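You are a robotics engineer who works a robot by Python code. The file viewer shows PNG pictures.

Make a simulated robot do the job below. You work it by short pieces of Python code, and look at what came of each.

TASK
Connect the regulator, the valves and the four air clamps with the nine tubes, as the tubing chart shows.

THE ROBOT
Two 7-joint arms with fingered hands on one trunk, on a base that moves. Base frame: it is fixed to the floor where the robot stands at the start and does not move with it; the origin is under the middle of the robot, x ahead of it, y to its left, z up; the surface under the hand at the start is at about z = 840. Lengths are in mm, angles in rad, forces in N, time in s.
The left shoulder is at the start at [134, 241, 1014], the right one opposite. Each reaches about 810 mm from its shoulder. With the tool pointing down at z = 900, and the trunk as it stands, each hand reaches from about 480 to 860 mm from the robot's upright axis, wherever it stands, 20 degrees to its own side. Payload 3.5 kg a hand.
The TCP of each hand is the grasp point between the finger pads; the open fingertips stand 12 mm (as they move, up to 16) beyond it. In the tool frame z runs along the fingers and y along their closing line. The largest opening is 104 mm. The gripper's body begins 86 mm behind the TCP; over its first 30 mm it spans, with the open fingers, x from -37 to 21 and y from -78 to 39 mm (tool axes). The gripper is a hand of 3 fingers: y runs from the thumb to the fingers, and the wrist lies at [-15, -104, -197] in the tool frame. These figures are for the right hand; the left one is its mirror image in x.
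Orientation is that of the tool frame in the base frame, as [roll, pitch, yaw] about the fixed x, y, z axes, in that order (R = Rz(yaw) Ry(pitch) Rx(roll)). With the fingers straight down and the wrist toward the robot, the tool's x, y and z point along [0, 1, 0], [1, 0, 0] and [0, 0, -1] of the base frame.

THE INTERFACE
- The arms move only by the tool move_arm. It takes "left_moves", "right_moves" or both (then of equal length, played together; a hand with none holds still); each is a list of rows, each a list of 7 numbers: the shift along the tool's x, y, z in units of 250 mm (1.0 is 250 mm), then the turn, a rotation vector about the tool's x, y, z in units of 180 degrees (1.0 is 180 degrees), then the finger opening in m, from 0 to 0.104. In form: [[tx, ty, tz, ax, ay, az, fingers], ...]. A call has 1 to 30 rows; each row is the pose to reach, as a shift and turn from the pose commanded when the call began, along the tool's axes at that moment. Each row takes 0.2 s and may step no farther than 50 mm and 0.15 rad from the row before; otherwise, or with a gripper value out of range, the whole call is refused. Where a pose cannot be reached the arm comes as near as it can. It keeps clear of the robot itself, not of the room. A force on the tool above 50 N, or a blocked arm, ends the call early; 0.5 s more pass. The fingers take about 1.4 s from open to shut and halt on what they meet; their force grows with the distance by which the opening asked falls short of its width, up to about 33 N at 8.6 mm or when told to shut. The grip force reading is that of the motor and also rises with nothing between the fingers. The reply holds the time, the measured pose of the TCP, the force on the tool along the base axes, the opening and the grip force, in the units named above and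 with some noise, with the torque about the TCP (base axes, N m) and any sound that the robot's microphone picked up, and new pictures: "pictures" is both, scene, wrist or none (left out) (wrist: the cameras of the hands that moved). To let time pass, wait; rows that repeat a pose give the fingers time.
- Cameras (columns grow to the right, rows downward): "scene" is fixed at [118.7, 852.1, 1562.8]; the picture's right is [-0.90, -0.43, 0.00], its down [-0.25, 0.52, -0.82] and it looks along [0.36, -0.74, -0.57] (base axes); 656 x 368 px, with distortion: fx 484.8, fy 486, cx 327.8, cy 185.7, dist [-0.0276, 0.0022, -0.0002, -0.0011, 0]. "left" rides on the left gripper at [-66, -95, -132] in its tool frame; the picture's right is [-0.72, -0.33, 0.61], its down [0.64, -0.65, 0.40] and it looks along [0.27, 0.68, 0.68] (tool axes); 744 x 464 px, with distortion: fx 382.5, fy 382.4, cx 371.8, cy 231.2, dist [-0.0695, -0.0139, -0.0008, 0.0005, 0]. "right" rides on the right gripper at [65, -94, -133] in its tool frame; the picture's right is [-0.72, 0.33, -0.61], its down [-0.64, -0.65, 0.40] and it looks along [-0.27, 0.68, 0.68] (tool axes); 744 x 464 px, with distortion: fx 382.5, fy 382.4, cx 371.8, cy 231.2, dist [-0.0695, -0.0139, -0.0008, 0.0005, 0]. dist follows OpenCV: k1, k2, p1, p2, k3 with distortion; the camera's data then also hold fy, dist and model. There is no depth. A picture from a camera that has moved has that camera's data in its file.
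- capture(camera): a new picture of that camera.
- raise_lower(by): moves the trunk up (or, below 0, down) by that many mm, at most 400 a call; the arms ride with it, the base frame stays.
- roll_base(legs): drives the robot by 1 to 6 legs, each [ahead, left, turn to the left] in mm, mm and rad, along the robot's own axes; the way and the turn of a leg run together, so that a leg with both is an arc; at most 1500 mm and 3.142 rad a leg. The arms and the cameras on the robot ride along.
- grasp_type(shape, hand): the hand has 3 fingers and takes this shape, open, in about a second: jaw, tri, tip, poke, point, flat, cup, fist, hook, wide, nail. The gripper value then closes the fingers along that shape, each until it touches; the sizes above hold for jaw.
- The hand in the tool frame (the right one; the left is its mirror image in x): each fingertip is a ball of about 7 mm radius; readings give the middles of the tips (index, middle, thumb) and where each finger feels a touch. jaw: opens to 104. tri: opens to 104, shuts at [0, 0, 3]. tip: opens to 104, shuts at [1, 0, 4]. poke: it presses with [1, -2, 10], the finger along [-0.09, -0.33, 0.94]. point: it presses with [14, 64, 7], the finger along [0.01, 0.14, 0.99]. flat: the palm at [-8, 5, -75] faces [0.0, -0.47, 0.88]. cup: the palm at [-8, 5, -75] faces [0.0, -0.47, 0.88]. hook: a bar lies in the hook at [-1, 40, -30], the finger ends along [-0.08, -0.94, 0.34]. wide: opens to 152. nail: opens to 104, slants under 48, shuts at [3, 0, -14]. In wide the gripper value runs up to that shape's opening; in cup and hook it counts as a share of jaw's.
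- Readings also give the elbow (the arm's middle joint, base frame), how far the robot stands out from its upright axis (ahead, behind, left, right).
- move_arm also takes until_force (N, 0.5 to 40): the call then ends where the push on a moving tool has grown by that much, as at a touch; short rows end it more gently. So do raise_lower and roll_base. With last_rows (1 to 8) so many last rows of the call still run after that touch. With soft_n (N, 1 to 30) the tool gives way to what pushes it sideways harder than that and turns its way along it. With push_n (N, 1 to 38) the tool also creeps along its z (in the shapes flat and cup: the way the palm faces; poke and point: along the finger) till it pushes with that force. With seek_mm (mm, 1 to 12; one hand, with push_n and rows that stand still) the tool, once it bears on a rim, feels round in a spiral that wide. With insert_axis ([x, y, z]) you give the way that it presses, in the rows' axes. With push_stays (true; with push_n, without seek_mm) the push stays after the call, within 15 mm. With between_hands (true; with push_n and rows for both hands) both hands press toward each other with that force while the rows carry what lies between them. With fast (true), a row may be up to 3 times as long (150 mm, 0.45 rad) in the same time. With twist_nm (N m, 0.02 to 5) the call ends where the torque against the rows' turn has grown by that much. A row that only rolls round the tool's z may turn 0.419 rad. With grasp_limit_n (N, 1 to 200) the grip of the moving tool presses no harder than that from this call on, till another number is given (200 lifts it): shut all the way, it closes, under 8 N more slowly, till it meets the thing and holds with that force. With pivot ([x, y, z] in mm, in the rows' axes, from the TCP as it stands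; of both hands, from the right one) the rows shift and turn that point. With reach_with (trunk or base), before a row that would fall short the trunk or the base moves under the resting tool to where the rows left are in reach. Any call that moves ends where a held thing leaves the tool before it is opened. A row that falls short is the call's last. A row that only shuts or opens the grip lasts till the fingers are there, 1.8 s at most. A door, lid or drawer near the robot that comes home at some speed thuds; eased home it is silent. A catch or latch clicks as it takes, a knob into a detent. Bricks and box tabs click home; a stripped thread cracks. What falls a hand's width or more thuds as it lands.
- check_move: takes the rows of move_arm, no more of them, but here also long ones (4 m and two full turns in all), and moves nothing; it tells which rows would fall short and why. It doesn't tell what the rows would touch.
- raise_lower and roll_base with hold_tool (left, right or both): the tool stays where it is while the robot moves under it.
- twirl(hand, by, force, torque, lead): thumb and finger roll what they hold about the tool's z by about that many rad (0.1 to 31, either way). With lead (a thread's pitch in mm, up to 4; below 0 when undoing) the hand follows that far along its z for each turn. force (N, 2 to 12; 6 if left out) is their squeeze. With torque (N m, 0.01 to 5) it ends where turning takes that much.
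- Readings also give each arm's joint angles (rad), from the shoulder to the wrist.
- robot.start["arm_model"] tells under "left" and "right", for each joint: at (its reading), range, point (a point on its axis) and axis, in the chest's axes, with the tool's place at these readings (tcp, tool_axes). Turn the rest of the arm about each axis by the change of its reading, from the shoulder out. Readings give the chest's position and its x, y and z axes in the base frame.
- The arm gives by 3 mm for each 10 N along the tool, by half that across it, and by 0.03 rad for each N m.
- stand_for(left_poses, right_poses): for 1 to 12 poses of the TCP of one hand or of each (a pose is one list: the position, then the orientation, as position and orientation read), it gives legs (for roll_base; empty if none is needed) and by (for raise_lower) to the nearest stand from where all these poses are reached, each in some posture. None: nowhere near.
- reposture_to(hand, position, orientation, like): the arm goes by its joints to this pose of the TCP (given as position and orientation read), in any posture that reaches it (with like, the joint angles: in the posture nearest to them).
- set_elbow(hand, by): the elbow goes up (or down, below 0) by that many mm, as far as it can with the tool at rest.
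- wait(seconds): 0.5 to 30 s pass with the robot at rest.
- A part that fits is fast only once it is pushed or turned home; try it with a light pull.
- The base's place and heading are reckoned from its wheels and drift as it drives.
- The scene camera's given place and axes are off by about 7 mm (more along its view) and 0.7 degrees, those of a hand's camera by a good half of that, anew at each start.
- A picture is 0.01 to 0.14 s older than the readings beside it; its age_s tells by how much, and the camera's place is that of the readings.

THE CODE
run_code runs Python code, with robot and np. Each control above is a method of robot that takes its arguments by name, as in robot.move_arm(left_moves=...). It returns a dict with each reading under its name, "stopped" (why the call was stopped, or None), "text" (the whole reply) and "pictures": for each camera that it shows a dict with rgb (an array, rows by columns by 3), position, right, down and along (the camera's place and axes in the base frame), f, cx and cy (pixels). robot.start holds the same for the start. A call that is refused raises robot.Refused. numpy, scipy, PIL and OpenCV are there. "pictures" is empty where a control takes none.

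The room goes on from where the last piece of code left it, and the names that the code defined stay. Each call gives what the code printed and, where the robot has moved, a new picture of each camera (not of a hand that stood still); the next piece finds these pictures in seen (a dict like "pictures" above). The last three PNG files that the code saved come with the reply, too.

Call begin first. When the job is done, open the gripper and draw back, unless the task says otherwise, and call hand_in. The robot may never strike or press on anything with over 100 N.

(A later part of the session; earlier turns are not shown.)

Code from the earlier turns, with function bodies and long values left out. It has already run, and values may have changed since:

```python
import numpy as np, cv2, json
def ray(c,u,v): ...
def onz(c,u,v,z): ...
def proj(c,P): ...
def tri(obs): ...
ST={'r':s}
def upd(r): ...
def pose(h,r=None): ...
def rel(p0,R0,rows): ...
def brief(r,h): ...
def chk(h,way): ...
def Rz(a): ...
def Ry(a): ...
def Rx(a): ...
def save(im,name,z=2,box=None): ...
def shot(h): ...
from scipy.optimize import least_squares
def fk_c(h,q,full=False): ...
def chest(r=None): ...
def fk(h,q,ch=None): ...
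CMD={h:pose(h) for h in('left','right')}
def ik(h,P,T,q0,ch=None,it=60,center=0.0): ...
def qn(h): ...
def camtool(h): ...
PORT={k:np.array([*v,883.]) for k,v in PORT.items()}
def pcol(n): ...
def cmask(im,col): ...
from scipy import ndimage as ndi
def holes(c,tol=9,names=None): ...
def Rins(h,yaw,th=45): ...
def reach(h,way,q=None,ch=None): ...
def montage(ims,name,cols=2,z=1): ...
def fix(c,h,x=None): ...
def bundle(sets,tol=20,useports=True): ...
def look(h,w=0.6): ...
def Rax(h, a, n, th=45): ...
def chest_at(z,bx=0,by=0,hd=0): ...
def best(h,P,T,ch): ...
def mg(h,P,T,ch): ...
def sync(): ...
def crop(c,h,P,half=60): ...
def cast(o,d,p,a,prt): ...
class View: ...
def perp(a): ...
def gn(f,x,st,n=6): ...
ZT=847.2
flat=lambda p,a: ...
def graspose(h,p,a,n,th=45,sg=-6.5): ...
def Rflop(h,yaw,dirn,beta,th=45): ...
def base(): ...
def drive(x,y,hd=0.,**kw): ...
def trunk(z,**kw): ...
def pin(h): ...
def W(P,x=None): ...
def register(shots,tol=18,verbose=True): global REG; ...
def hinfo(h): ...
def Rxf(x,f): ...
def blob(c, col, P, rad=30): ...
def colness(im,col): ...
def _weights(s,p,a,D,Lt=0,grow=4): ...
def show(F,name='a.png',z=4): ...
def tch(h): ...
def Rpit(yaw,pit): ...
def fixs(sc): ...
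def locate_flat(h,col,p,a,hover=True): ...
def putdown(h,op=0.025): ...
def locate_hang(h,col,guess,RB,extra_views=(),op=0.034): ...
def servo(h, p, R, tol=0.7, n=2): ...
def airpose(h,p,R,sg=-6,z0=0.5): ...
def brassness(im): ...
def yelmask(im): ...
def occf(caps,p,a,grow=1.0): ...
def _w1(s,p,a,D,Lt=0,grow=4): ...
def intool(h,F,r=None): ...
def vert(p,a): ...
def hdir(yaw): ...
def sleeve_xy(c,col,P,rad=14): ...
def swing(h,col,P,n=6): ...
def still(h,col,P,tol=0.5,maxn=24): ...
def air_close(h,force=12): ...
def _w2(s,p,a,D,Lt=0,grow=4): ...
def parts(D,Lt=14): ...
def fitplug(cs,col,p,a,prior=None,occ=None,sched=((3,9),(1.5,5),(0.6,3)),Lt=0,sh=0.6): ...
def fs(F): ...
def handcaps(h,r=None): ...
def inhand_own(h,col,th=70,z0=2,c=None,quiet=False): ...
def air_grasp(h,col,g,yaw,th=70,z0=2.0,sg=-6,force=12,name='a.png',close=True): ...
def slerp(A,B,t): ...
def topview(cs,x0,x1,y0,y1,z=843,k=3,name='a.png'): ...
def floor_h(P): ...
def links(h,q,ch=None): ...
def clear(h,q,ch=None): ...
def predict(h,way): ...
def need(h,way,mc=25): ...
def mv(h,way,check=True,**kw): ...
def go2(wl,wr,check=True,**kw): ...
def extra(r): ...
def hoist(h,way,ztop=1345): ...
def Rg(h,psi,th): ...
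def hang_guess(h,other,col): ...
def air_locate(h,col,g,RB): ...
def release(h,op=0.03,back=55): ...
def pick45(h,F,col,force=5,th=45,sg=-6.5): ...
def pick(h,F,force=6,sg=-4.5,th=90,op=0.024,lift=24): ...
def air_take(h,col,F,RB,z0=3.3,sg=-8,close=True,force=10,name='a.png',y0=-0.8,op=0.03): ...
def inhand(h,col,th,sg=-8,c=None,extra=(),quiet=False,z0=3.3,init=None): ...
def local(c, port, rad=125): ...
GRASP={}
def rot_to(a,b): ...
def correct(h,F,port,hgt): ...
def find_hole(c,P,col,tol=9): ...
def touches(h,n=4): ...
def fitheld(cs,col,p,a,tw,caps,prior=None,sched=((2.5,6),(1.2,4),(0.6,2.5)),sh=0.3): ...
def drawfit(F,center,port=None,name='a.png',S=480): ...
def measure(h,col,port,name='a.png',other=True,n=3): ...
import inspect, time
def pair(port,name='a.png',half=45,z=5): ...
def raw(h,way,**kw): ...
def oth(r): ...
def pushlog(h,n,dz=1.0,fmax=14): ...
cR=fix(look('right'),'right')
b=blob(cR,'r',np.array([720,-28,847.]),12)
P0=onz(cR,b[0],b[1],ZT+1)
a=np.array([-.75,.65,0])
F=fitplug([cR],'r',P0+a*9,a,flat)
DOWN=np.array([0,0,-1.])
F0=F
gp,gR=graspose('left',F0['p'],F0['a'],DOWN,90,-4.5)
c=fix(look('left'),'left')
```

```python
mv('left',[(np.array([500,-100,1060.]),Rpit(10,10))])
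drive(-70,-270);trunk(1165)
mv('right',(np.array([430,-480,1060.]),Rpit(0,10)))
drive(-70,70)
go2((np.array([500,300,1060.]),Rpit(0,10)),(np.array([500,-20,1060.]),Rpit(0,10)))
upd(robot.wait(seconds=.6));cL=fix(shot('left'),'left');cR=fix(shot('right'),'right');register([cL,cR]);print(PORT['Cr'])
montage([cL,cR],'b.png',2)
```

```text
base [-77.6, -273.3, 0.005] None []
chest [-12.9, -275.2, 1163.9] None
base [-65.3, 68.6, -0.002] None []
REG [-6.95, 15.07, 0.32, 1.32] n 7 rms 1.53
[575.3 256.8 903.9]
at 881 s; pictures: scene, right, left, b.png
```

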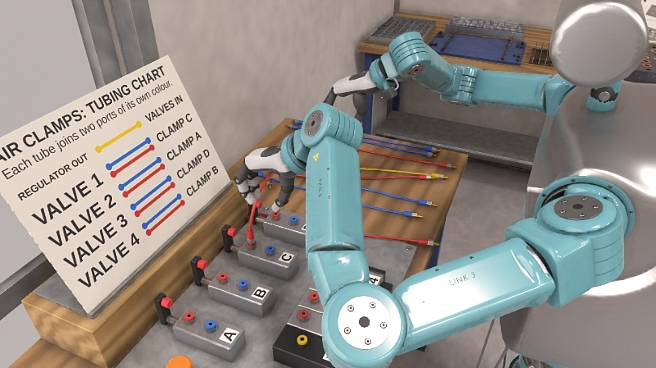

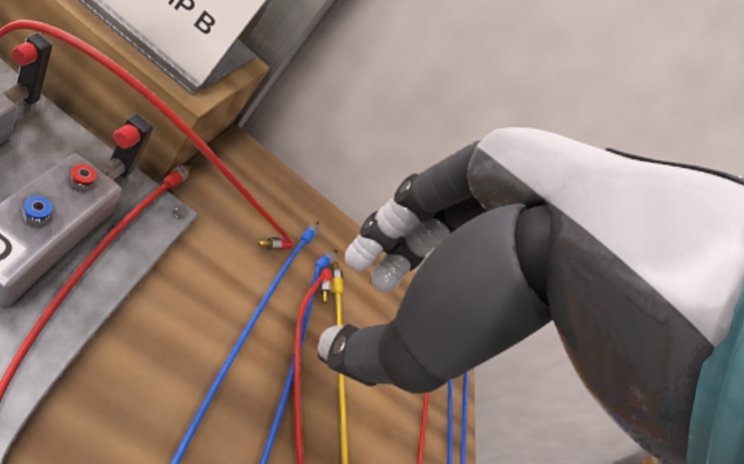

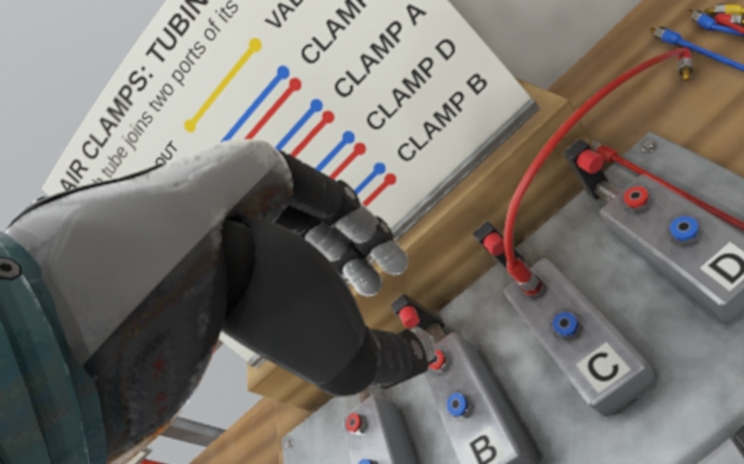

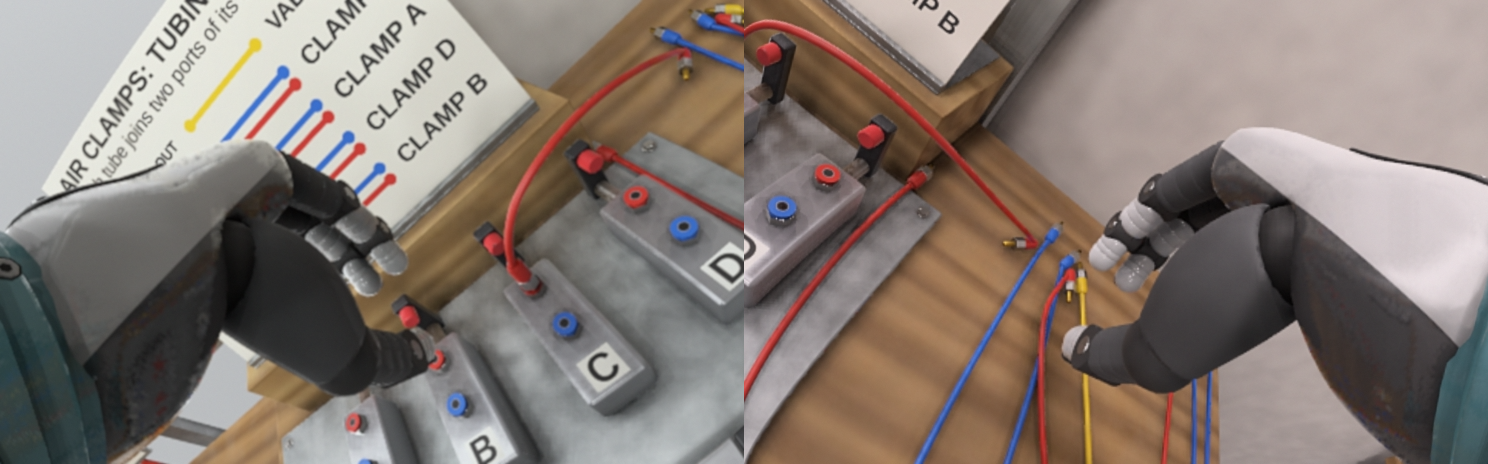

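```python
from math import comb
def bez(C,n=60):
    t=np.linspace(0,1,n)[:,None];k=len(C)-1
    return sum(comb(k,i)*t**i*(1-t)**(k-i)*C[i] for i in range(k+1))
def arclen(P): return np.r_[0,np.cumsum(np.linalg.norm(np.diff(P,axis=0),axis=1))]
def at_s(P,s):
    L=arclen(P);s=s if s>=0 else L[-1]+s;p=np.array([np.interp(s,L,P[:,k]) for k in range(3)]);i=min(len(P)-2,np.searchsorted(L,s));d=P[i+1]-P[i];return p,d/np.linalg.norm(d)
def fittube(cs,col,A,B,hgt=90,name='a.png',Lt=385):
    dts=[]
    for c in cs:
        m=cmask(c['rgb'],col);dts.append(ndi.distance_transform_edt(~m)-ndi.distance_transform_edt(m)*0.5+2)
    up=np.array([0,0,1.]);x0=np.r_[60,A+(B-A)*.35+up*hgt*1.3,A+(B-A)*.75+up*hgt*.7,B]
    cv=lambda x:bez([A,A+up*x[0],x[1:4],x[4:7],x[7:10]])
    def f(x):
        P=cv(x);r=[]
        for c,dt in zip(cs,dts):
            uv=proj(c,P);ok=(uv[:,0]>1)&(uv[:,0]<dt.shape[1]-2)&(uv[:,1]>1)&(uv[:,1]<dt.shape[0]-2)
            r.append(np.where(ok,ndi.map_coordinates(dt,[uv[:,1],uv[:,0]],order=1,mode='nearest'),3))
        return np.r_[np.concatenate(r),(x[7:]-B)/1.5,(arclen(P)[-1]-Lt)/4,(x-x0)/60]
    so=least_squares(f,x0,loss='soft_l1',f_scale=2,diff_step=None,x_scale=10);P=cv(so.x);ims=[]
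    for c in cs:
        im=c['rgb'].copy()
        for u,v in proj(c,P[::2]): cv2.circle(im,(int(u),int(v)),1,(0,255,0),-1)
        ims.append(im)
    if name: montage(ims,name,2)
    print('L %.0f cost %.0f'%(arclen(P)[-1],so.cost));return P
B_,e=tri([(cL,685,52),(cR,293,244)]);print(B_,e)
TP=fittube([cL,cR],'r',PORT['Cr']+[0,0,31],B_)
for s in range(0,385,32): print(s,*at_s(TP,s))
```

```text
[718.9 -22.4 849.7] [2.5, 2.5]
L 390 cost 41
0 [575.3 256.8 934.9] [ 0. -0.  1.]
32 [576.  247.1 964.9] [ 0.1 -0.6  0.8]
64 [580.1 223.  984.9] [ 0.2 -0.9  0.4]
96 [588.3 193.  991.7] [ 0.3 -0.9 -0. ]
128 [599.3 163.3 988.4] [ 0.4 -0.9 -0.2]
160 [612.  135.7 978.4] [ 0.4 -0.8 -0.4]
192 [625.7 110.3 964.6] [ 0.4 -0.7 -0.5]
224 [640.   86.8 948.3] [ 0.5 -0.7 -0.6]
256 [654.7  64.6 930.5] [ 0.5 -0.7 -0.6]
288 [669.8  43.5 911.8] [ 0.5 -0.6 -0.6]
320 [685.2  23.1 892.6] [ 0.5 -0.6 -0.6]
352 [701.    2.8 873.5] [ 0.5 -0.6 -0.6]
384 [717.1 -17.8 855.1] [ 0.5 -0.7 -0.6]
at 881 s; pictures: a.png
```

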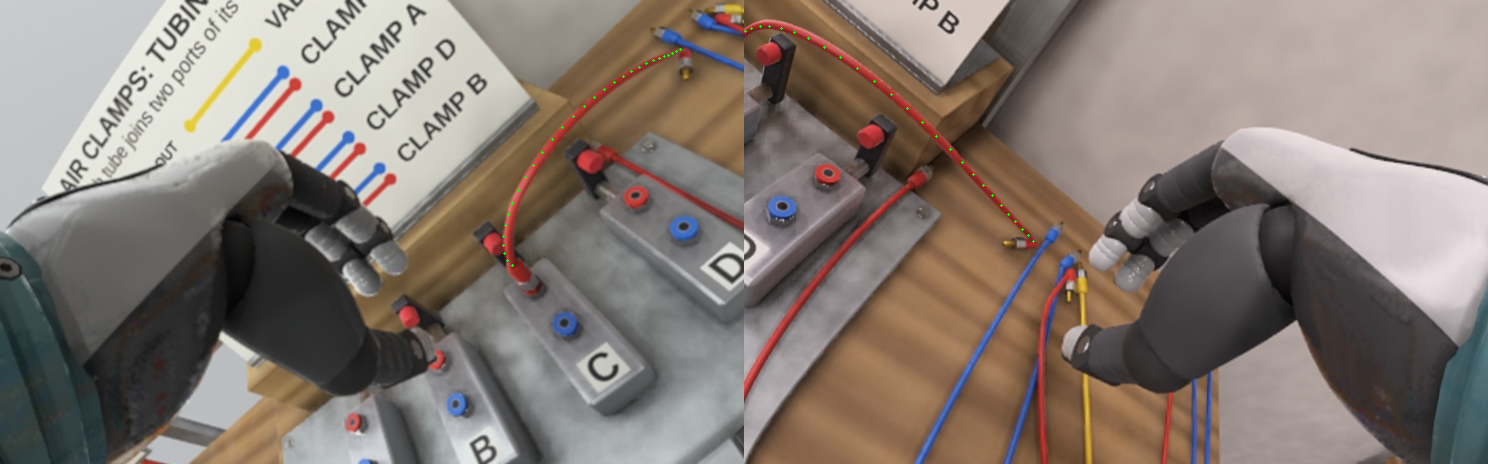

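```python
pc,dc=at_s(TP,145);Rc=Rg('left',22,10);tc=pc+Rc[:,2]*17
mv('right',(np.array([450,-130,1060.]),Rpit(0,10)))
mv('left',[(tc+[-20,10,75],Rc,0.04),(tc+[0,0,55],Rc)]);
r=mv('left',[(tc,Rc)],step=12);c1=look('left');print(brief(r,'left'),tch('left'))
r=mv('left',[(tc,Rc,0.0),(tc,Rc,0.0)],grasp_limit_n=3);print(hinfo('left'));c2=shot('left')
montage([c1,c2],'a.png',2)
```

```text
Traceback (most recent call last):
  File "code79", line 12, in mv
    r=_mv(h,way,**kw);m=clear(h,qn(h))
  File "code56", line 10, in mv
    ex=[l for l in extra(r) if 'allow a turn' not in l and '_touch' not in l and 'mean force' not in l and 'changed by as much' not in l]
                   ~~~~~^^^
  File "code80", line 3, in extra
    def extra(r): return [l for l in _extra(r) if l!='stops so far: %d'%NST]
                                     ~~~~~~^^^
  File "code3", line 30, in extra
    return [l for l in r['text'].split('\n') if not any(l.startswith(k+':') for k in s.keys())]
                                                                                     ^^^^^^
AttributeError: 'int' object has no attribute 'keys'
at 882 s; pictures: scene, right
```

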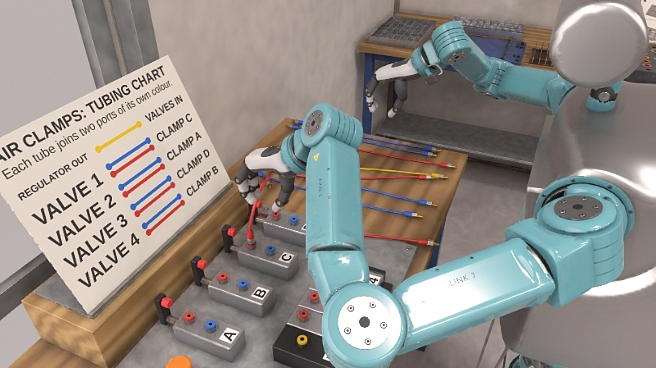

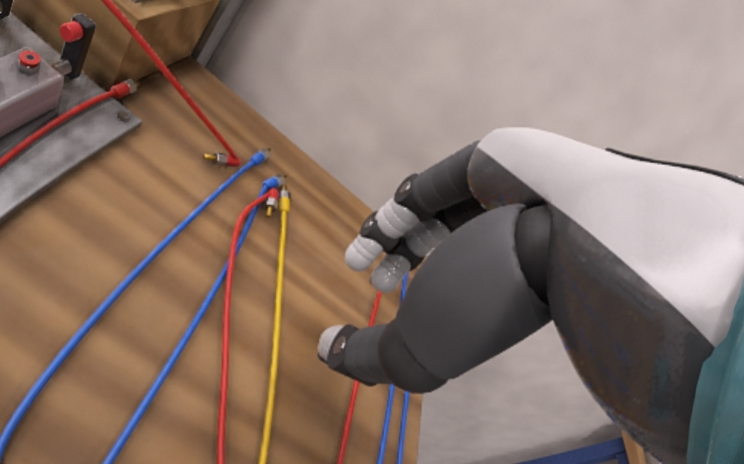

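```python
_KEYS=list(robot.start.keys())
def _extra(r): return [l for l in r['text'].split('\n') if not any(l.startswith(k+':') for k in _KEYS)]
import types,dis
used=set()
def names(co):
    o=set(i.argval for i in dis.get_instructions(co) if i.opname=='LOAD_GLOBAL')
    for k in co.co_consts:
        if isinstance(k,types.CodeType): o|=names(k)
    return o
for n_,f_ in list(globals().items()):
    if isinstance(f_,types.FunctionType) and f_.__globals__ is globals():
        sh_=[x for x in names(f_.__code__) if len(x)<=2]
        if sh_: print(n_,sh_,end='; ')
CMD['right']=(np.array([450,-130,1060.]),Rpit(0,10))
mv('left',[(tc+[-20,10,75],Rc,0.04),(tc+[0,0,55],Rc)]);
r=mv('left',[(tc,Rc)],step=12);c1=look('left');print(brief(r,'left'),tch('left'))
r=mv('left',[(tc,Rc,0.0),(tc,Rc,0.0)],grasp_limit_n=3);print(hinfo('left'));c2=shot('left')
montage([c1,c2],'a.png',2)
```

```text
Kd ['np']; camR ['np']; ray ['Kd', 'np']; proj ['Kd', 'np']; tri ['np']; upd ['ST']; pose ['np', 'ST']; rows_for ['np']; rel ['np']; brief ['np']; mv ['qn', 'np']; chk ['GR', 'np']; save ['np']; shot ['SH']; fk_c ['np', 'AM']; chest ['np', 'ST']; ik ['LO', 'HI', 'np']; qn ['np', 'ST']; camtool ['np']; cmask ['np']; find_hole ['np']; Rins ['np']; reach ['qn', 'ik', 'np']; montage ['np']; fix ['np']; bundle ['np']; f ['Rz', 'C0', 'np']; Rax ['np']; chest_at ['np', 'Rz', 'Ry']; best ['ik', 'QS']; go2 ['GR', 'qn', 'np']; crop ['np']; cast ['np']; colness ['np']; brassness ['np']; perp ['np']; gn ['np']; fitplug ['gn', 'np']; flat ['ZT']; hinfo ['ST']; Rflop ['np']; base ['np', 'ST']; drive ['Rz', 'np']; trunk ['ST']; W ['Rz', 'C0', 'np']; register ['W', 'np']; Rxf ['np']; blob ['np']; _weights ['np']; fs ['np']; tch ['ST']; Rpit ['Ry', 'Rz', 'R0']; fixs ['W', 'Rz']; locate_flat ['ZT', 'Rz', 'mv', 'fs'];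 pick ['ZT', 'np', 'mv']; putdown ['mv']; locate_hang ['mv']; servo ['np', 'mv']; airpose ['np']; yelmask ['np']; handcaps ['np', 'ST']; occf ['np']; _w0 ['np']; _w1 ['np']; hdir ['np']; air_grasp ['np', 'fs', 'mv']; inhand_own ['ST', 'np']; sleeve_xy ['np']; swing ['np']; still ['np']; air_close ['mv']; _w2 ['np']; topview ['np']; need ['qn']; mvc ['qn', 'np']; clear ['np']; predict ['GR', 'qn', 'ik']; _mv ['GR', 'np']; _go2 ['GR', 'np']; hoist ['mv']; hang_guess ['np']; air_locate ['np', 'mv', 'fs']; air_take ['np', 'mv', 'fs']; release ['mv', 'np']; pick45 ['ZT', 'np', 'mv', 'fs']; inhand ['ST', 'np']; local ['np']; measure ['np']; rot_to ['np']; correct ['mv', 'np']; touches ['np']; fitheld ['np', 'gn']; drawfit ['np']; pushlog ['np', 'Z0']; pair ['np']; raw ['GR', 'np']; bez ['np']; arclen ['np']; at_s ['np']; fittube ['np']; t886 left p[607.4 146.6 968.1] F[ 0.7 -0.1 -0.6] w41.0 g0.1 stop:None t886 None g0.1 w41.0 T[-0.02, 0.01, -0.01]
left tips [[-10.5, 2.3, 3.9], [8.5, 1.8, 5.1], [0.1, -5.5, 4.0]] touch None w 0.1 g 2.5 []
at 889 s; pictures: scene, left, a.png
```

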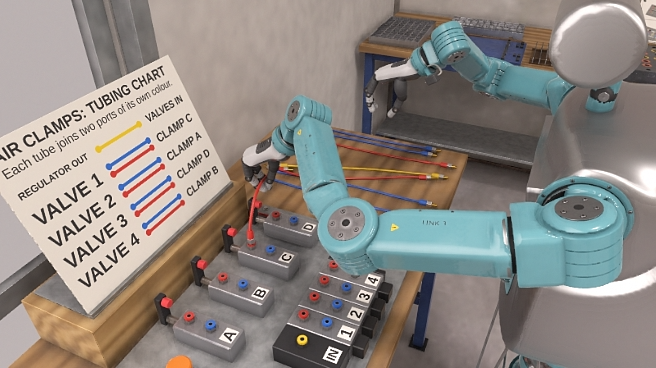

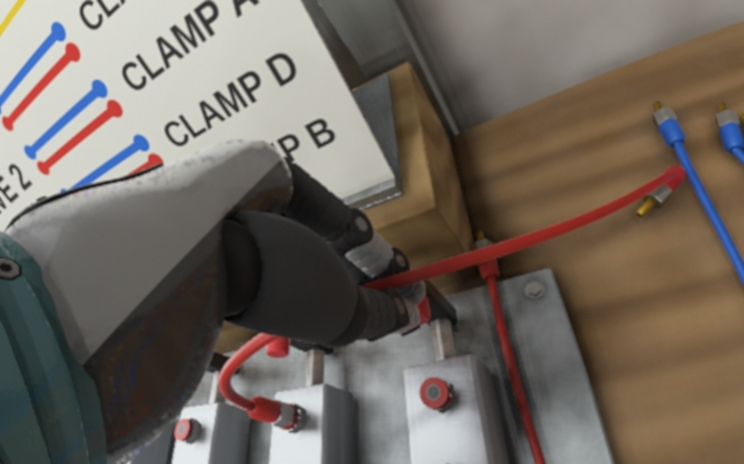

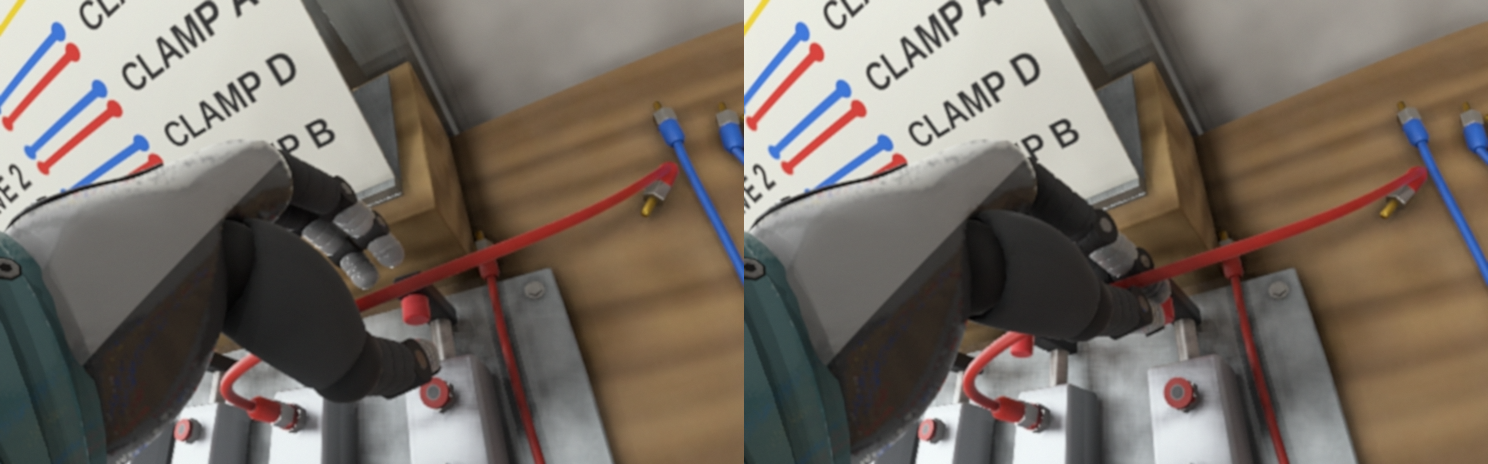

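```python
r=mv('left',[(np.array([620,120,1000.]),Rg('left',20,15)),(np.array([622,100,1030.]),Rg('left',18,20)),(np.array([600,90,1060.]),Rg('left',8,28)),(np.array([565,82,1072.]),Rg('left',0,30))],step=6,astep=0.05)
print(brief(r,'left'),tch('left'));upd(robot.wait(seconds=1.5));cR=fix(shot('right'),'right');cL=fix(shot('left'),'left');montage([cL,cR],'a.png',2)
```

```text
t895 left p[ 565.7   84.  1066.1] F[ 0.6  7.8 -5.9] w0.1 g3.1 stop:None t895 None g3.1 w0.1 T[-0.05, 0.0, -0.01]
at 897 s; pictures: scene, left, a.png
```

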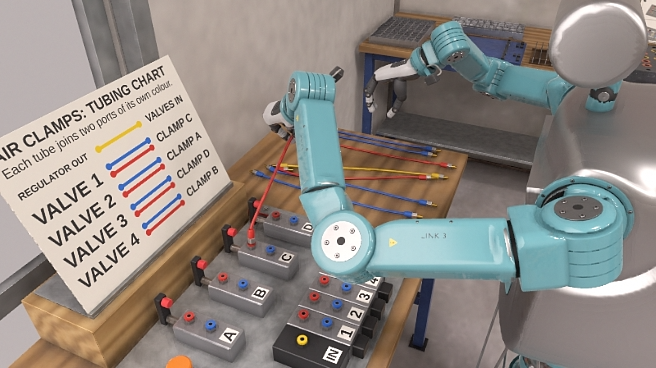

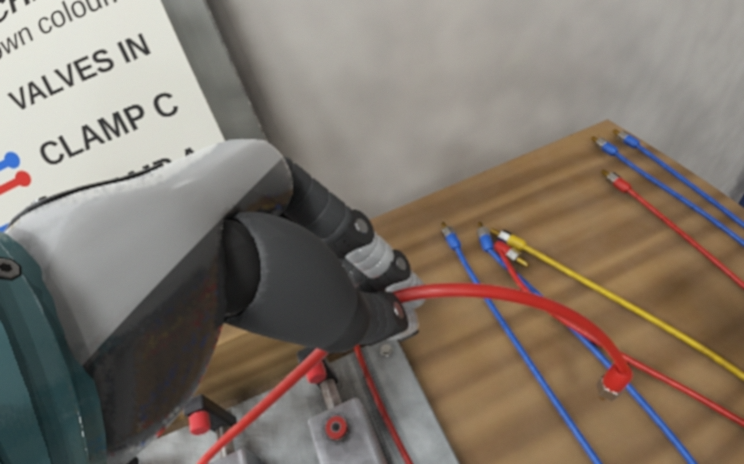

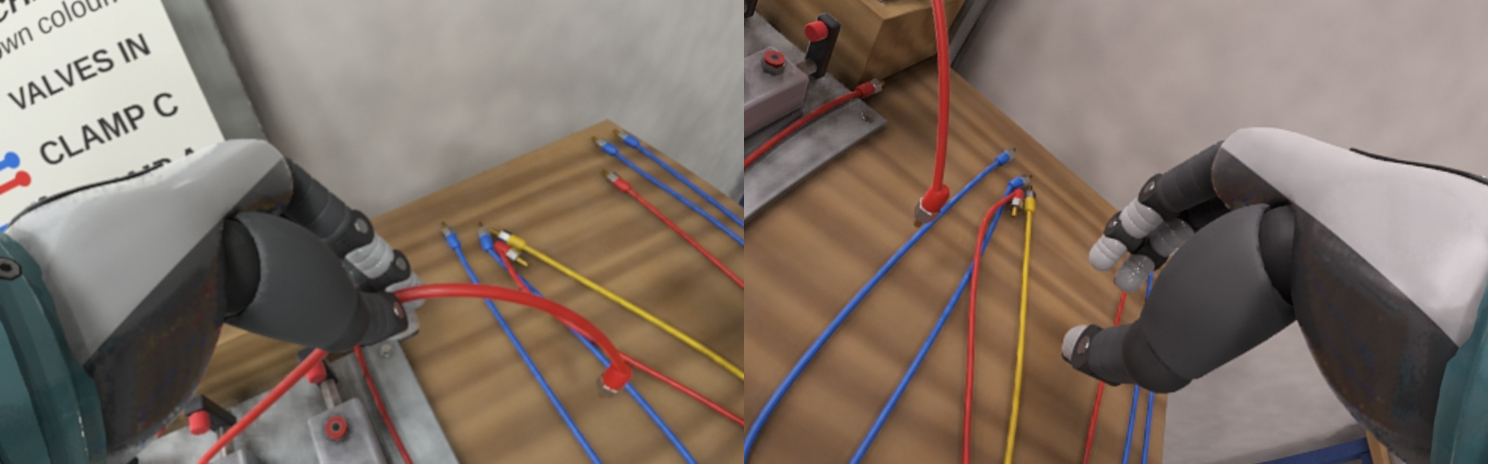

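```python
p,R=CMD['left'];r=mv('left',(p+[0,22,-5],R),step=3);r=upd(robot.wait(seconds=2));print(brief(r,'left'),r['left_mean force'])
cR=fix(shot('right'),'right');cL=fix(shot('left'),'left');montage([cL,cR],'b.png',2)
bs=[blob(c,'r',np.array([535,-20,965.]),45) for c in(cL,cR)];print(bs);P0,e=tri([(c,b[0],b[1]) for c,b in zip((cL,cR),bs)]);print(P0,e)
F=fitplug([cL,cR],'r',P0-[0,0,9],DOWN,vert);print(fs(F));show(F)
```

```text
t904 left p[ 563.9  104.9 1066.2] F[0.1 0.2 0. ] w0.1 g2.5 stop:None [0.08, 0.29, -0.29]
[(np.float64(608.7), np.float64(407.6666666666667), np.float64(7.943352366064409)), (np.float64(129.02380952380952), np.float64(187.33333333333334), np.float64(8.289015396845313))]
[504.2  -2.  952.8] [0.3, 0.3]
p[504.4  -2.2 943.6] a[  0.7  -1.  -57.3] cost 3.6 off[0.3, 0.3] dr[-0.1 -0.1] b[0.0, 0.25]
at 904 s; pictures: scene, left, b.png, a.png
```

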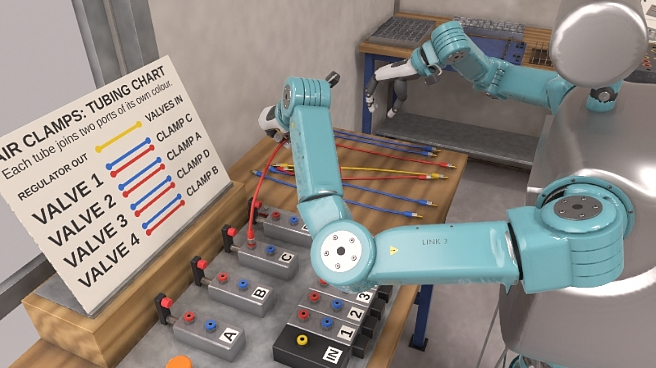

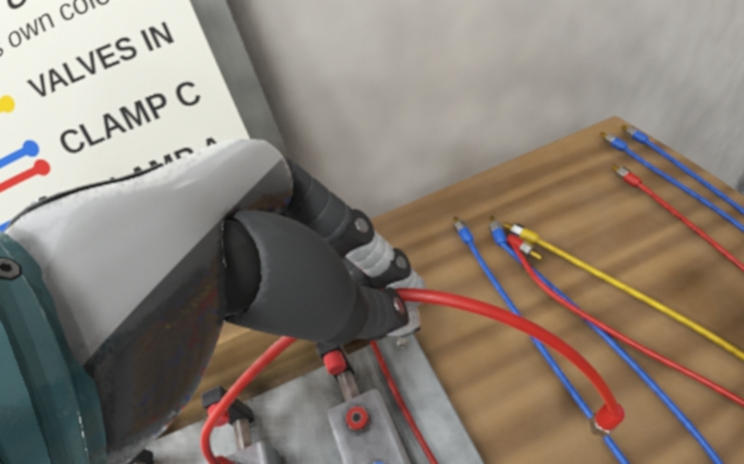

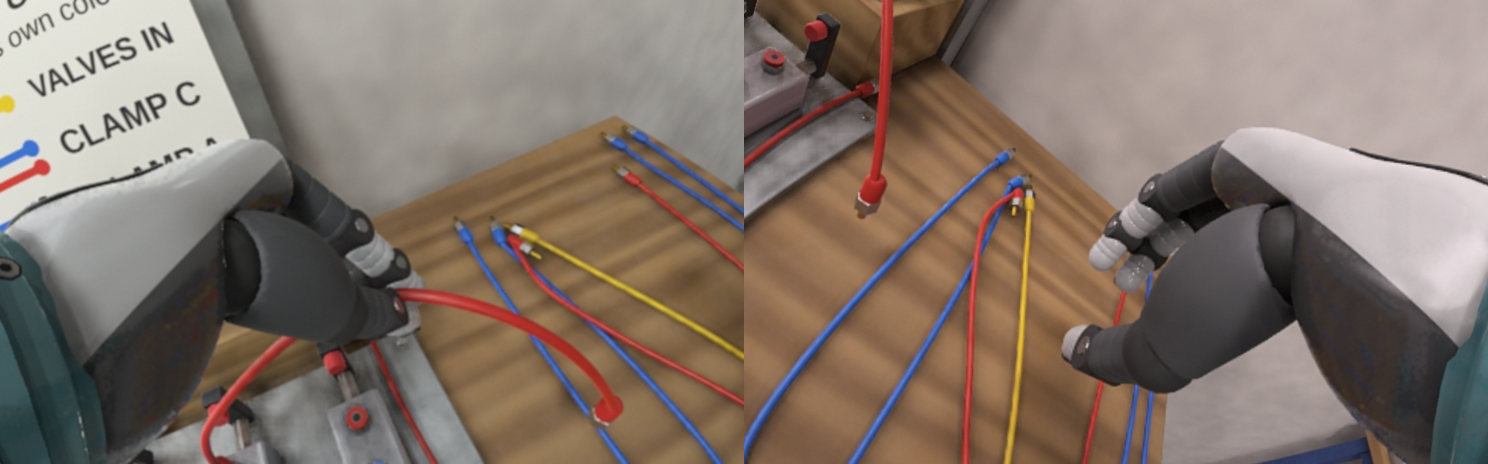

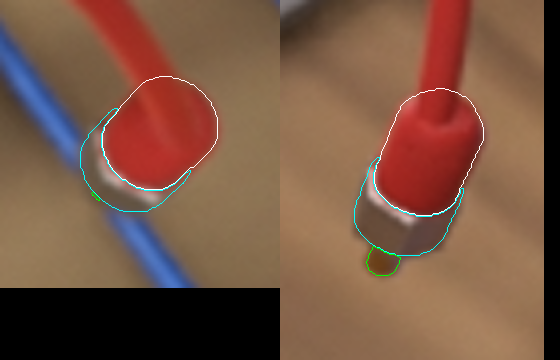

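```python
RB=Rg('right',-29,24)
F2=air_take('right','r',F,RB,close=False);show(F2,'b.png')
cL=fix(shot('left'),'left');cR=shot('right');montage([cL,cR],'a.png',2);print(pose('right')[0],hinfo('right'))
```

```text
3 views p[504.4  -2.1 941.9] a[  0.8  -0.8 -57.3] cost 5.3 off[0.6, 1.4, 1.6] dr[-0.1 -0.1  0.1] b[0.0, 0.25, 0.03]
near p[503.1  -1.8 940.8] a[  0.2   0.  -57.3] cost 0.5 off[0.0] dr[0.2] b[0.0]
nudge [-1.  -0.1 -3.6]
[501.6  -2.1 950.9] right tips [[9.0, 22.0, 3.1], [-9.1, 21.7, 3.1], [0.1, -23.1, 2.8]] touch None w 30.9 g 0.0 []
at 915 s; pictures: scene, right, b.png, a.png
```

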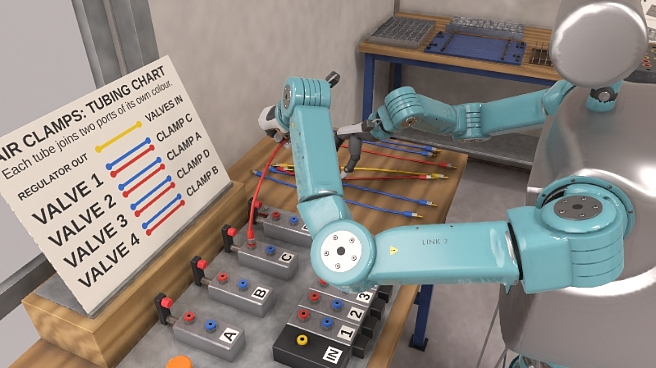

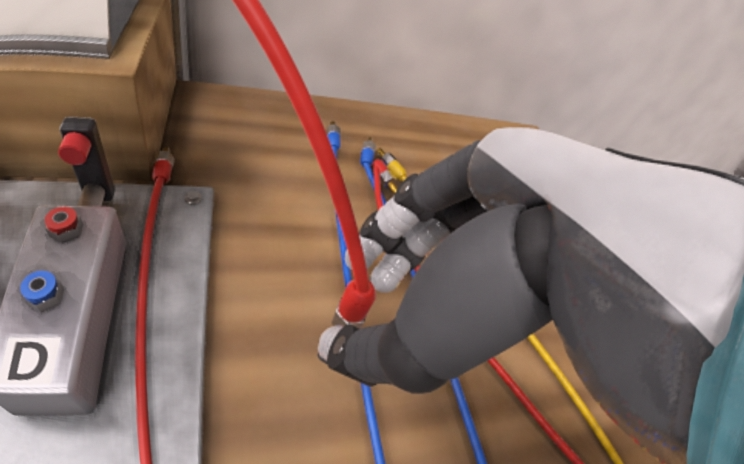

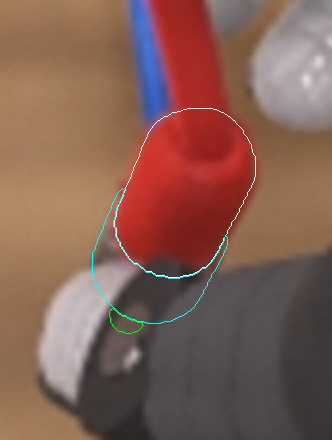

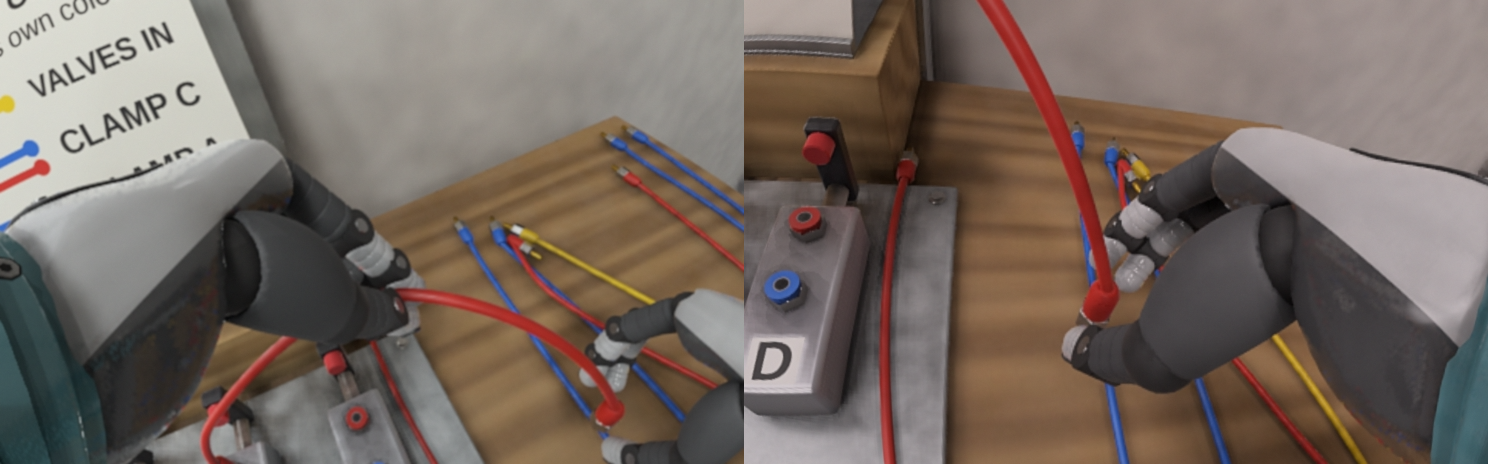

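```python
air_close('right',10)
if ST['r'].get('right_touch') and all(ST['r']['right_touch']):
    p,R=CMD['left'];mv('left',[(p,R,0.04),(p,R,0.04)],strict=False)
    r=mv('left',[(p-R[:,2]*60,R),(p+[-40,90,90],R)],step=12);print(brief(r,'left'),tch('right'))
G=inhand('right','r',24);show(G,'b.png');GRASP['right']=(G['pt'],G['at'])
print('r1')
for yaw in(0,20,40,60):
  for bx in(-150,-220):
    for z in(1165,1200):
      gp,gR=graspose('right',PORT['r1']+[0,0,15],DOWN,hdir(yaw),24,-8)
      print(yaw,bx,z,[mg('right',gp,gR,chest_at(z,bx,by)) for by in(300,400,500,600,700)])
```

```text
t917 [[5.7, 5.3, 2.9], [-5.6, 6.0, 7.0], [-0.4, -7.5, 3.0]] g5.3 w5.9 T[-0.01, -0.02, -0.03]
t918 [[6.1, 4.4, 2.7], [-4.4, 5.4, 6.4], [-0.3, -5.8, 3.7]] g9.7 w6.8 T[-0.02, -0.02, 0.0]
t922 left p[ 526.1  191.9 1156.9] F[ 0.8 -0.7  0.1] w37.8 g0.1 stop:None t922 [[5.9, 5.2, 3.1], [-5.7, 7.6, 5.9], [0.4, -5.0, 3.1]] g9.8 w3.7 T[0.0, 0.01, -0.05]
in hand: pinch [-3.2  1.1 11.7] tip [-0.3 -1.2 44.5] theta -5.2 ay -3.9 cost 42.6 [0.0]
r1
0 -150 1165 ['  - ', '0.25', '0.33', '0.32', '0.30']
0 -150 1200 ['  - ', '0.24', '0.34', '0.35', '0.36']
0 -220 1165 ['  - ', '0.19', '0.34', '0.37', '0.41']
0 -220 1200 ['  - ', '0.12', '0.37', '0.42', '0.47']
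20 -150 1165 ['0.08', '0.08', '0.07', '0.12', '0.29']
20 -150 1200 ['0.07', '0.02', '0.03', '0.13', '0.32']
20 -220 1165 ['0.03', '0.16', '0.17', '0.24', '0.38']
20 -220 1200 ['  - ', '0.18', '0.18', '0.27', '0.43']
40 -150 1165 ['0.18', '0.17', '0.22', '0.37', '0.39']
40 -150 1200 ['0.19', '0.17', '0.24', '0.41', '0.48']
40 -220 1165 ['0.26', '0.30', '0.36', '0.49', '0.69']
40 -220 1200 ['0.21', '0.35', '0.40', '0.54', '0.79']
60 -150 1165 ['0.36', '0.39', '0.41', '0.37', '0.46']
60 -150 1200 ['0.40', '0.43', '0.50', '0.46', '0.55']
60 -220 1165 ['0.42', '0.55', '0.68', '0.68', '0.76']
60 -220 1200 ['0.39', '0.61', '0.75', '0.78', '0.86']
at 923 s; pictures: scene, right, left, b.png
```

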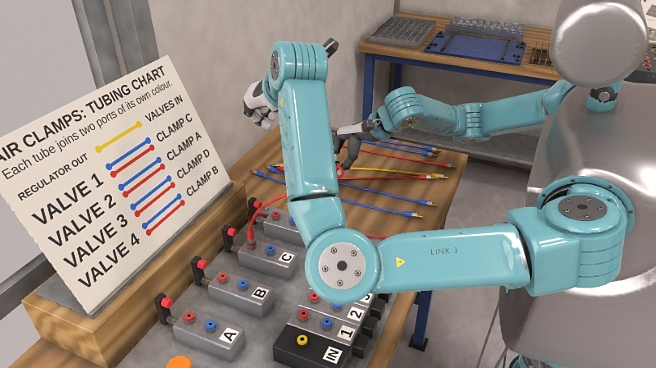

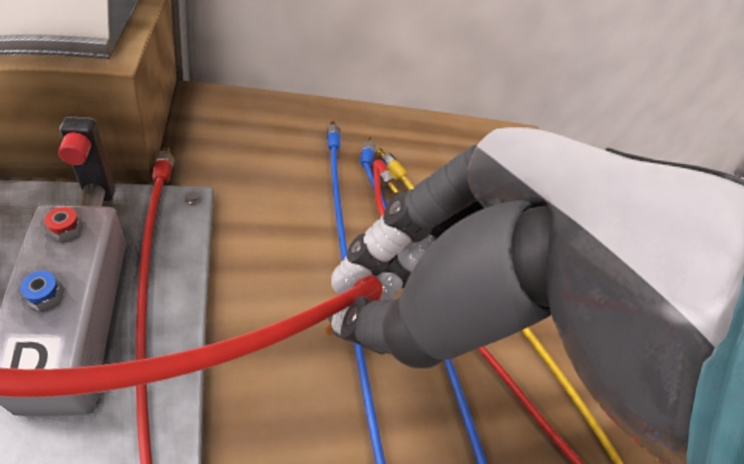

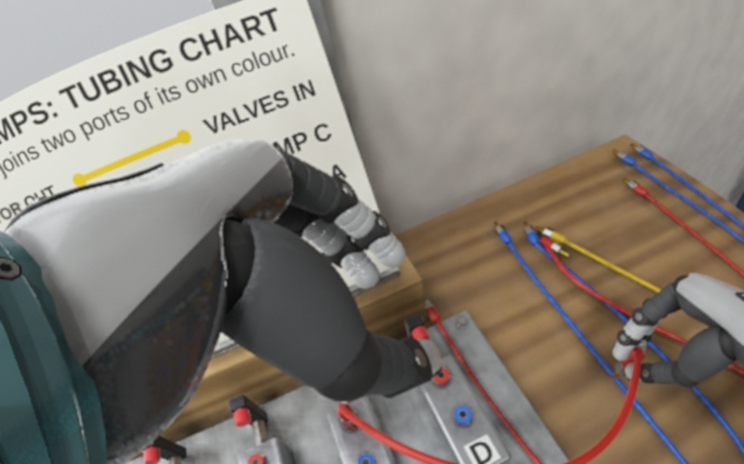

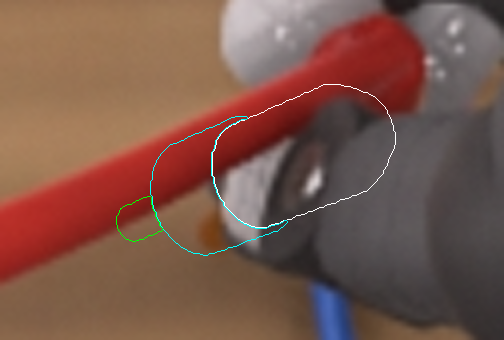

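```python
t_=np.radians(20);at=np.array([-np.sin(t_),0,np.cos(t_)]);GRASP['right']=(np.array([.3,.5,3.8])+8*at,at)
p,R=CMD['right'];mv('right',(p+[0,0,45],R),step=10)
trunk(1195);print(tch('right'))
drive(-170,130);print(tch('right'),pose('right')[0]);c1=shot('left')
drive(-200,420);print(brief(ST['r'],'right'),tch('right'));c2=shot('left')
montage([c1,c2],'a.png',2)
```

```text
chest [-13.7, 66.9, 1194.2] None
t925 [[6.1, 4.7, 2.2], [-6.6, 7.1, 5.8], [-1.0, -4.8, 3.2]] g9.6 w2.8 T[0.04, -0.01, -0.01]
base [-168.2, 128.8, 0.01] None []
t927 [[6.1, 4.8, 1.9], [-6.2, 7.0, 5.8], [-1.4, -4.2, 3.4]] g10.0 w2.8 T[0.01, -0.02, -0.01] [ 397.7   58.6 1024.9]
base [-194.2, 422.3, 0.003] None []
t930 right p[ 368.   358.7 1026.2] F[ 0.3  0.  -0.2] w2.7 g10.1 stop:None t930 [[5.6, 4.4, 1.0], [-6.4, 6.6, 5.9], [-1.2, -4.9, 2.8]] g10.1 w2.7 T[-0.04, 0.01, -0.05]
at 929 s; pictures: scene, right, left, a.png
```

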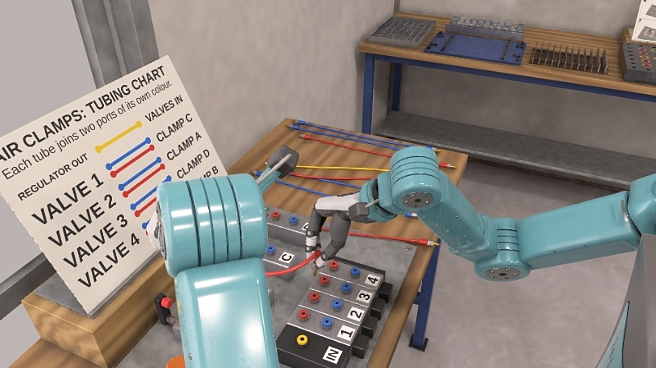

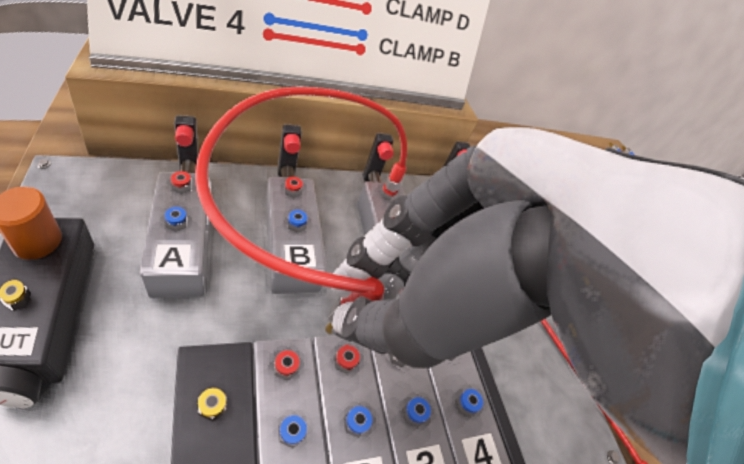

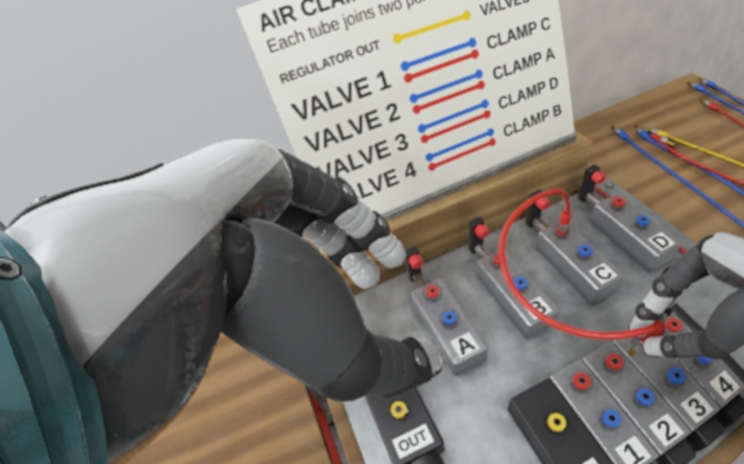

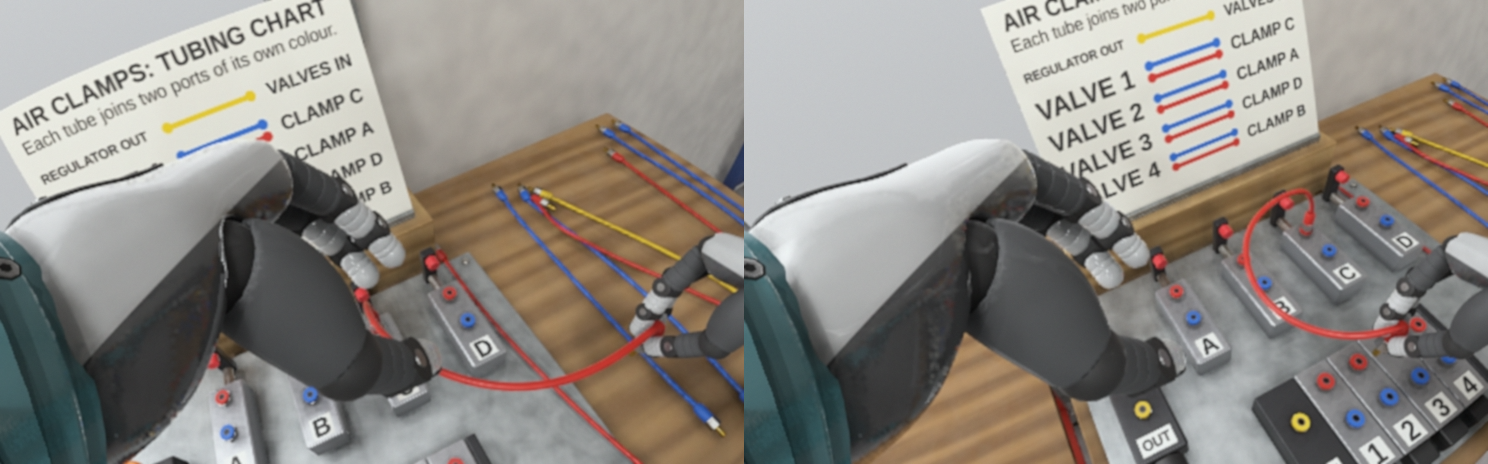

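```python
cR=fix(shot('right'),'right');cL=fix(shot('left'),'left');register([cL,cR],tol=22);print(PORT['r1'])
CAMT={'left':np.array([-66,-95,-132.]),'right':np.array([65,-94,-133.])}
CAMX={'left':np.array([[-.72,-.33,.61],[.64,-.65,.40],[.27,.68,.68]]).T,'right':np.array([[-.72,.33,-.61],[-.64,-.65,.40],[-.27,.68,.68]]).T}
def body(h,P,R):
    m=1 if h=='right' else -1
    L=[([0,0,0],25),([0,10,-45],35),([-5*m,-15,-95],48),([-12*m,-60,-150],48),([-15*m,-104,-197],55),(CAMT[h],28),(CAMT[h]*[.6,1,1.1],28)]
    return [(P+R@np.array(x,float),r) for x,r in L]
def gap(b1,b2): return min(np.linalg.norm(p-q)-r-t for p,r in b1 for q,t in b2)
def watchposes(h,T,avoid,dist=205,azs=None):
    out=[];m=1 if h=='right' else -1
    for yaw in range(-180,180,15):
      for th in(25,40,55,70):
        R=Rins(h,yaw,th)
        for uv in((-.42*m,0.0),(-.42*m,0.3),(-.6*m,-.25)):
            d=R@CAMX[h]@np.array([uv[0],uv[1],1]);d/=np.linalg.norm(d);C=T-d*dist;P=C-R@CAMT[h];b=body(h,P,R)
            if min(p[2]-r-floor_h(p[:2]) for p,r in b)<5 or gap(b,avoid)<35: continue
            el=np.degrees(np.arcsin(-d[2]));az=np.degrees(np.arctan2(-d[1],-d[0]))
            if el>48: continue
            q,e1,e2,mm,_=ik(h,P,R,qn(h),it=40,center=0.3)
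            if e1>1 or e2>.01 or mm<0.08 or clear(h,q)<45: continue
            out.append(dict(P=P,R=R,yaw=yaw,th=th,uv=uv,el=el,az=az,mm=mm,gap=gap(b,avoid)))
    return out
P,R=pose('right');Pn=PORT['r1']+[0,0,45];print('own az',np.degrees(np.arctan2(*(R@CAMT['right'])[1::-1])))
WP=watchposes('left',PORT['r1']+[0,0,15],body('right',Pn,R))
for w in WP: print(w['P'],w['yaw'],w['th'],w['uv'],'el %.0f az %.0f mm %.2f gap %.0f'%(w['el'],w['az'],w['mm'],w['gap']))
```

```text
REG [-9.1, 20.14, -0.06, 1.58] n 24 rms 0.53
[386.5 377.5 903.9]
own az 147.86590350687277
at 929 s; pictures: none, as the robot has not moved
```

```python
def watchposes(h,T,avoid,dist=235,elmax=55,gmin=25):
    out=[];m=1 if h=='right' else -1;cnt=[0,0,0,0]
    for yaw in range(-180,180,15):
      for th in(25,40,55,70):
        R=Rins(h,yaw,th)
        for uv in((-.42*m,0.0),(-.42*m,0.3),(-.7*m,0.3),(-.7*m,-.1)):
            d=R@CAMX[h]@np.array([uv[0],uv[1],1]);d/=np.linalg.norm(d);C=T-d*dist;P=C-R@CAMT[h];b=body(h,P,R)
            el=np.degrees(np.arcsin(-d[2]));az=np.degrees(np.arctan2(-d[1],-d[0]))
            if el>elmax: cnt[0]+=1;continue
            if min(p[2]-r-floor_h(p[:2]) for p,r in b)<0: cnt[1]+=1;continue
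            if gap(b,avoid)<gmin: cnt[2]+=1;continue
            q,e1,e2,mm,_=ik(h,P,R,qn(h),it=40,center=0.3)
            if e1>1 or e2>.01 or mm<0.08 or clear(h,q)<45: cnt[3]+=1;continue
            out.append(dict(P=P,R=R,yaw=yaw,th=th,uv=uv,el=el,az=az,mm=mm,gap=gap(b,avoid)))
    if not out: print(cnt)
    return out
WP=watchposes('left',PORT['r1']+[0,0,15],body('right',Pn,R))
for w in WP: print(w['P'],w['yaw'],w['th'],w['uv'],'el %.0f az %.0f mm %.2f gap %.0f'%(w['el'],w['az'],w['mm'],w['gap']))
```

```text
[261.9 445.  895.8] -30 40 (0.7, -0.1) el 31 az 179 mm 0.23 gap 29
at 929 s; pictures: none, as the robot has not moved
```

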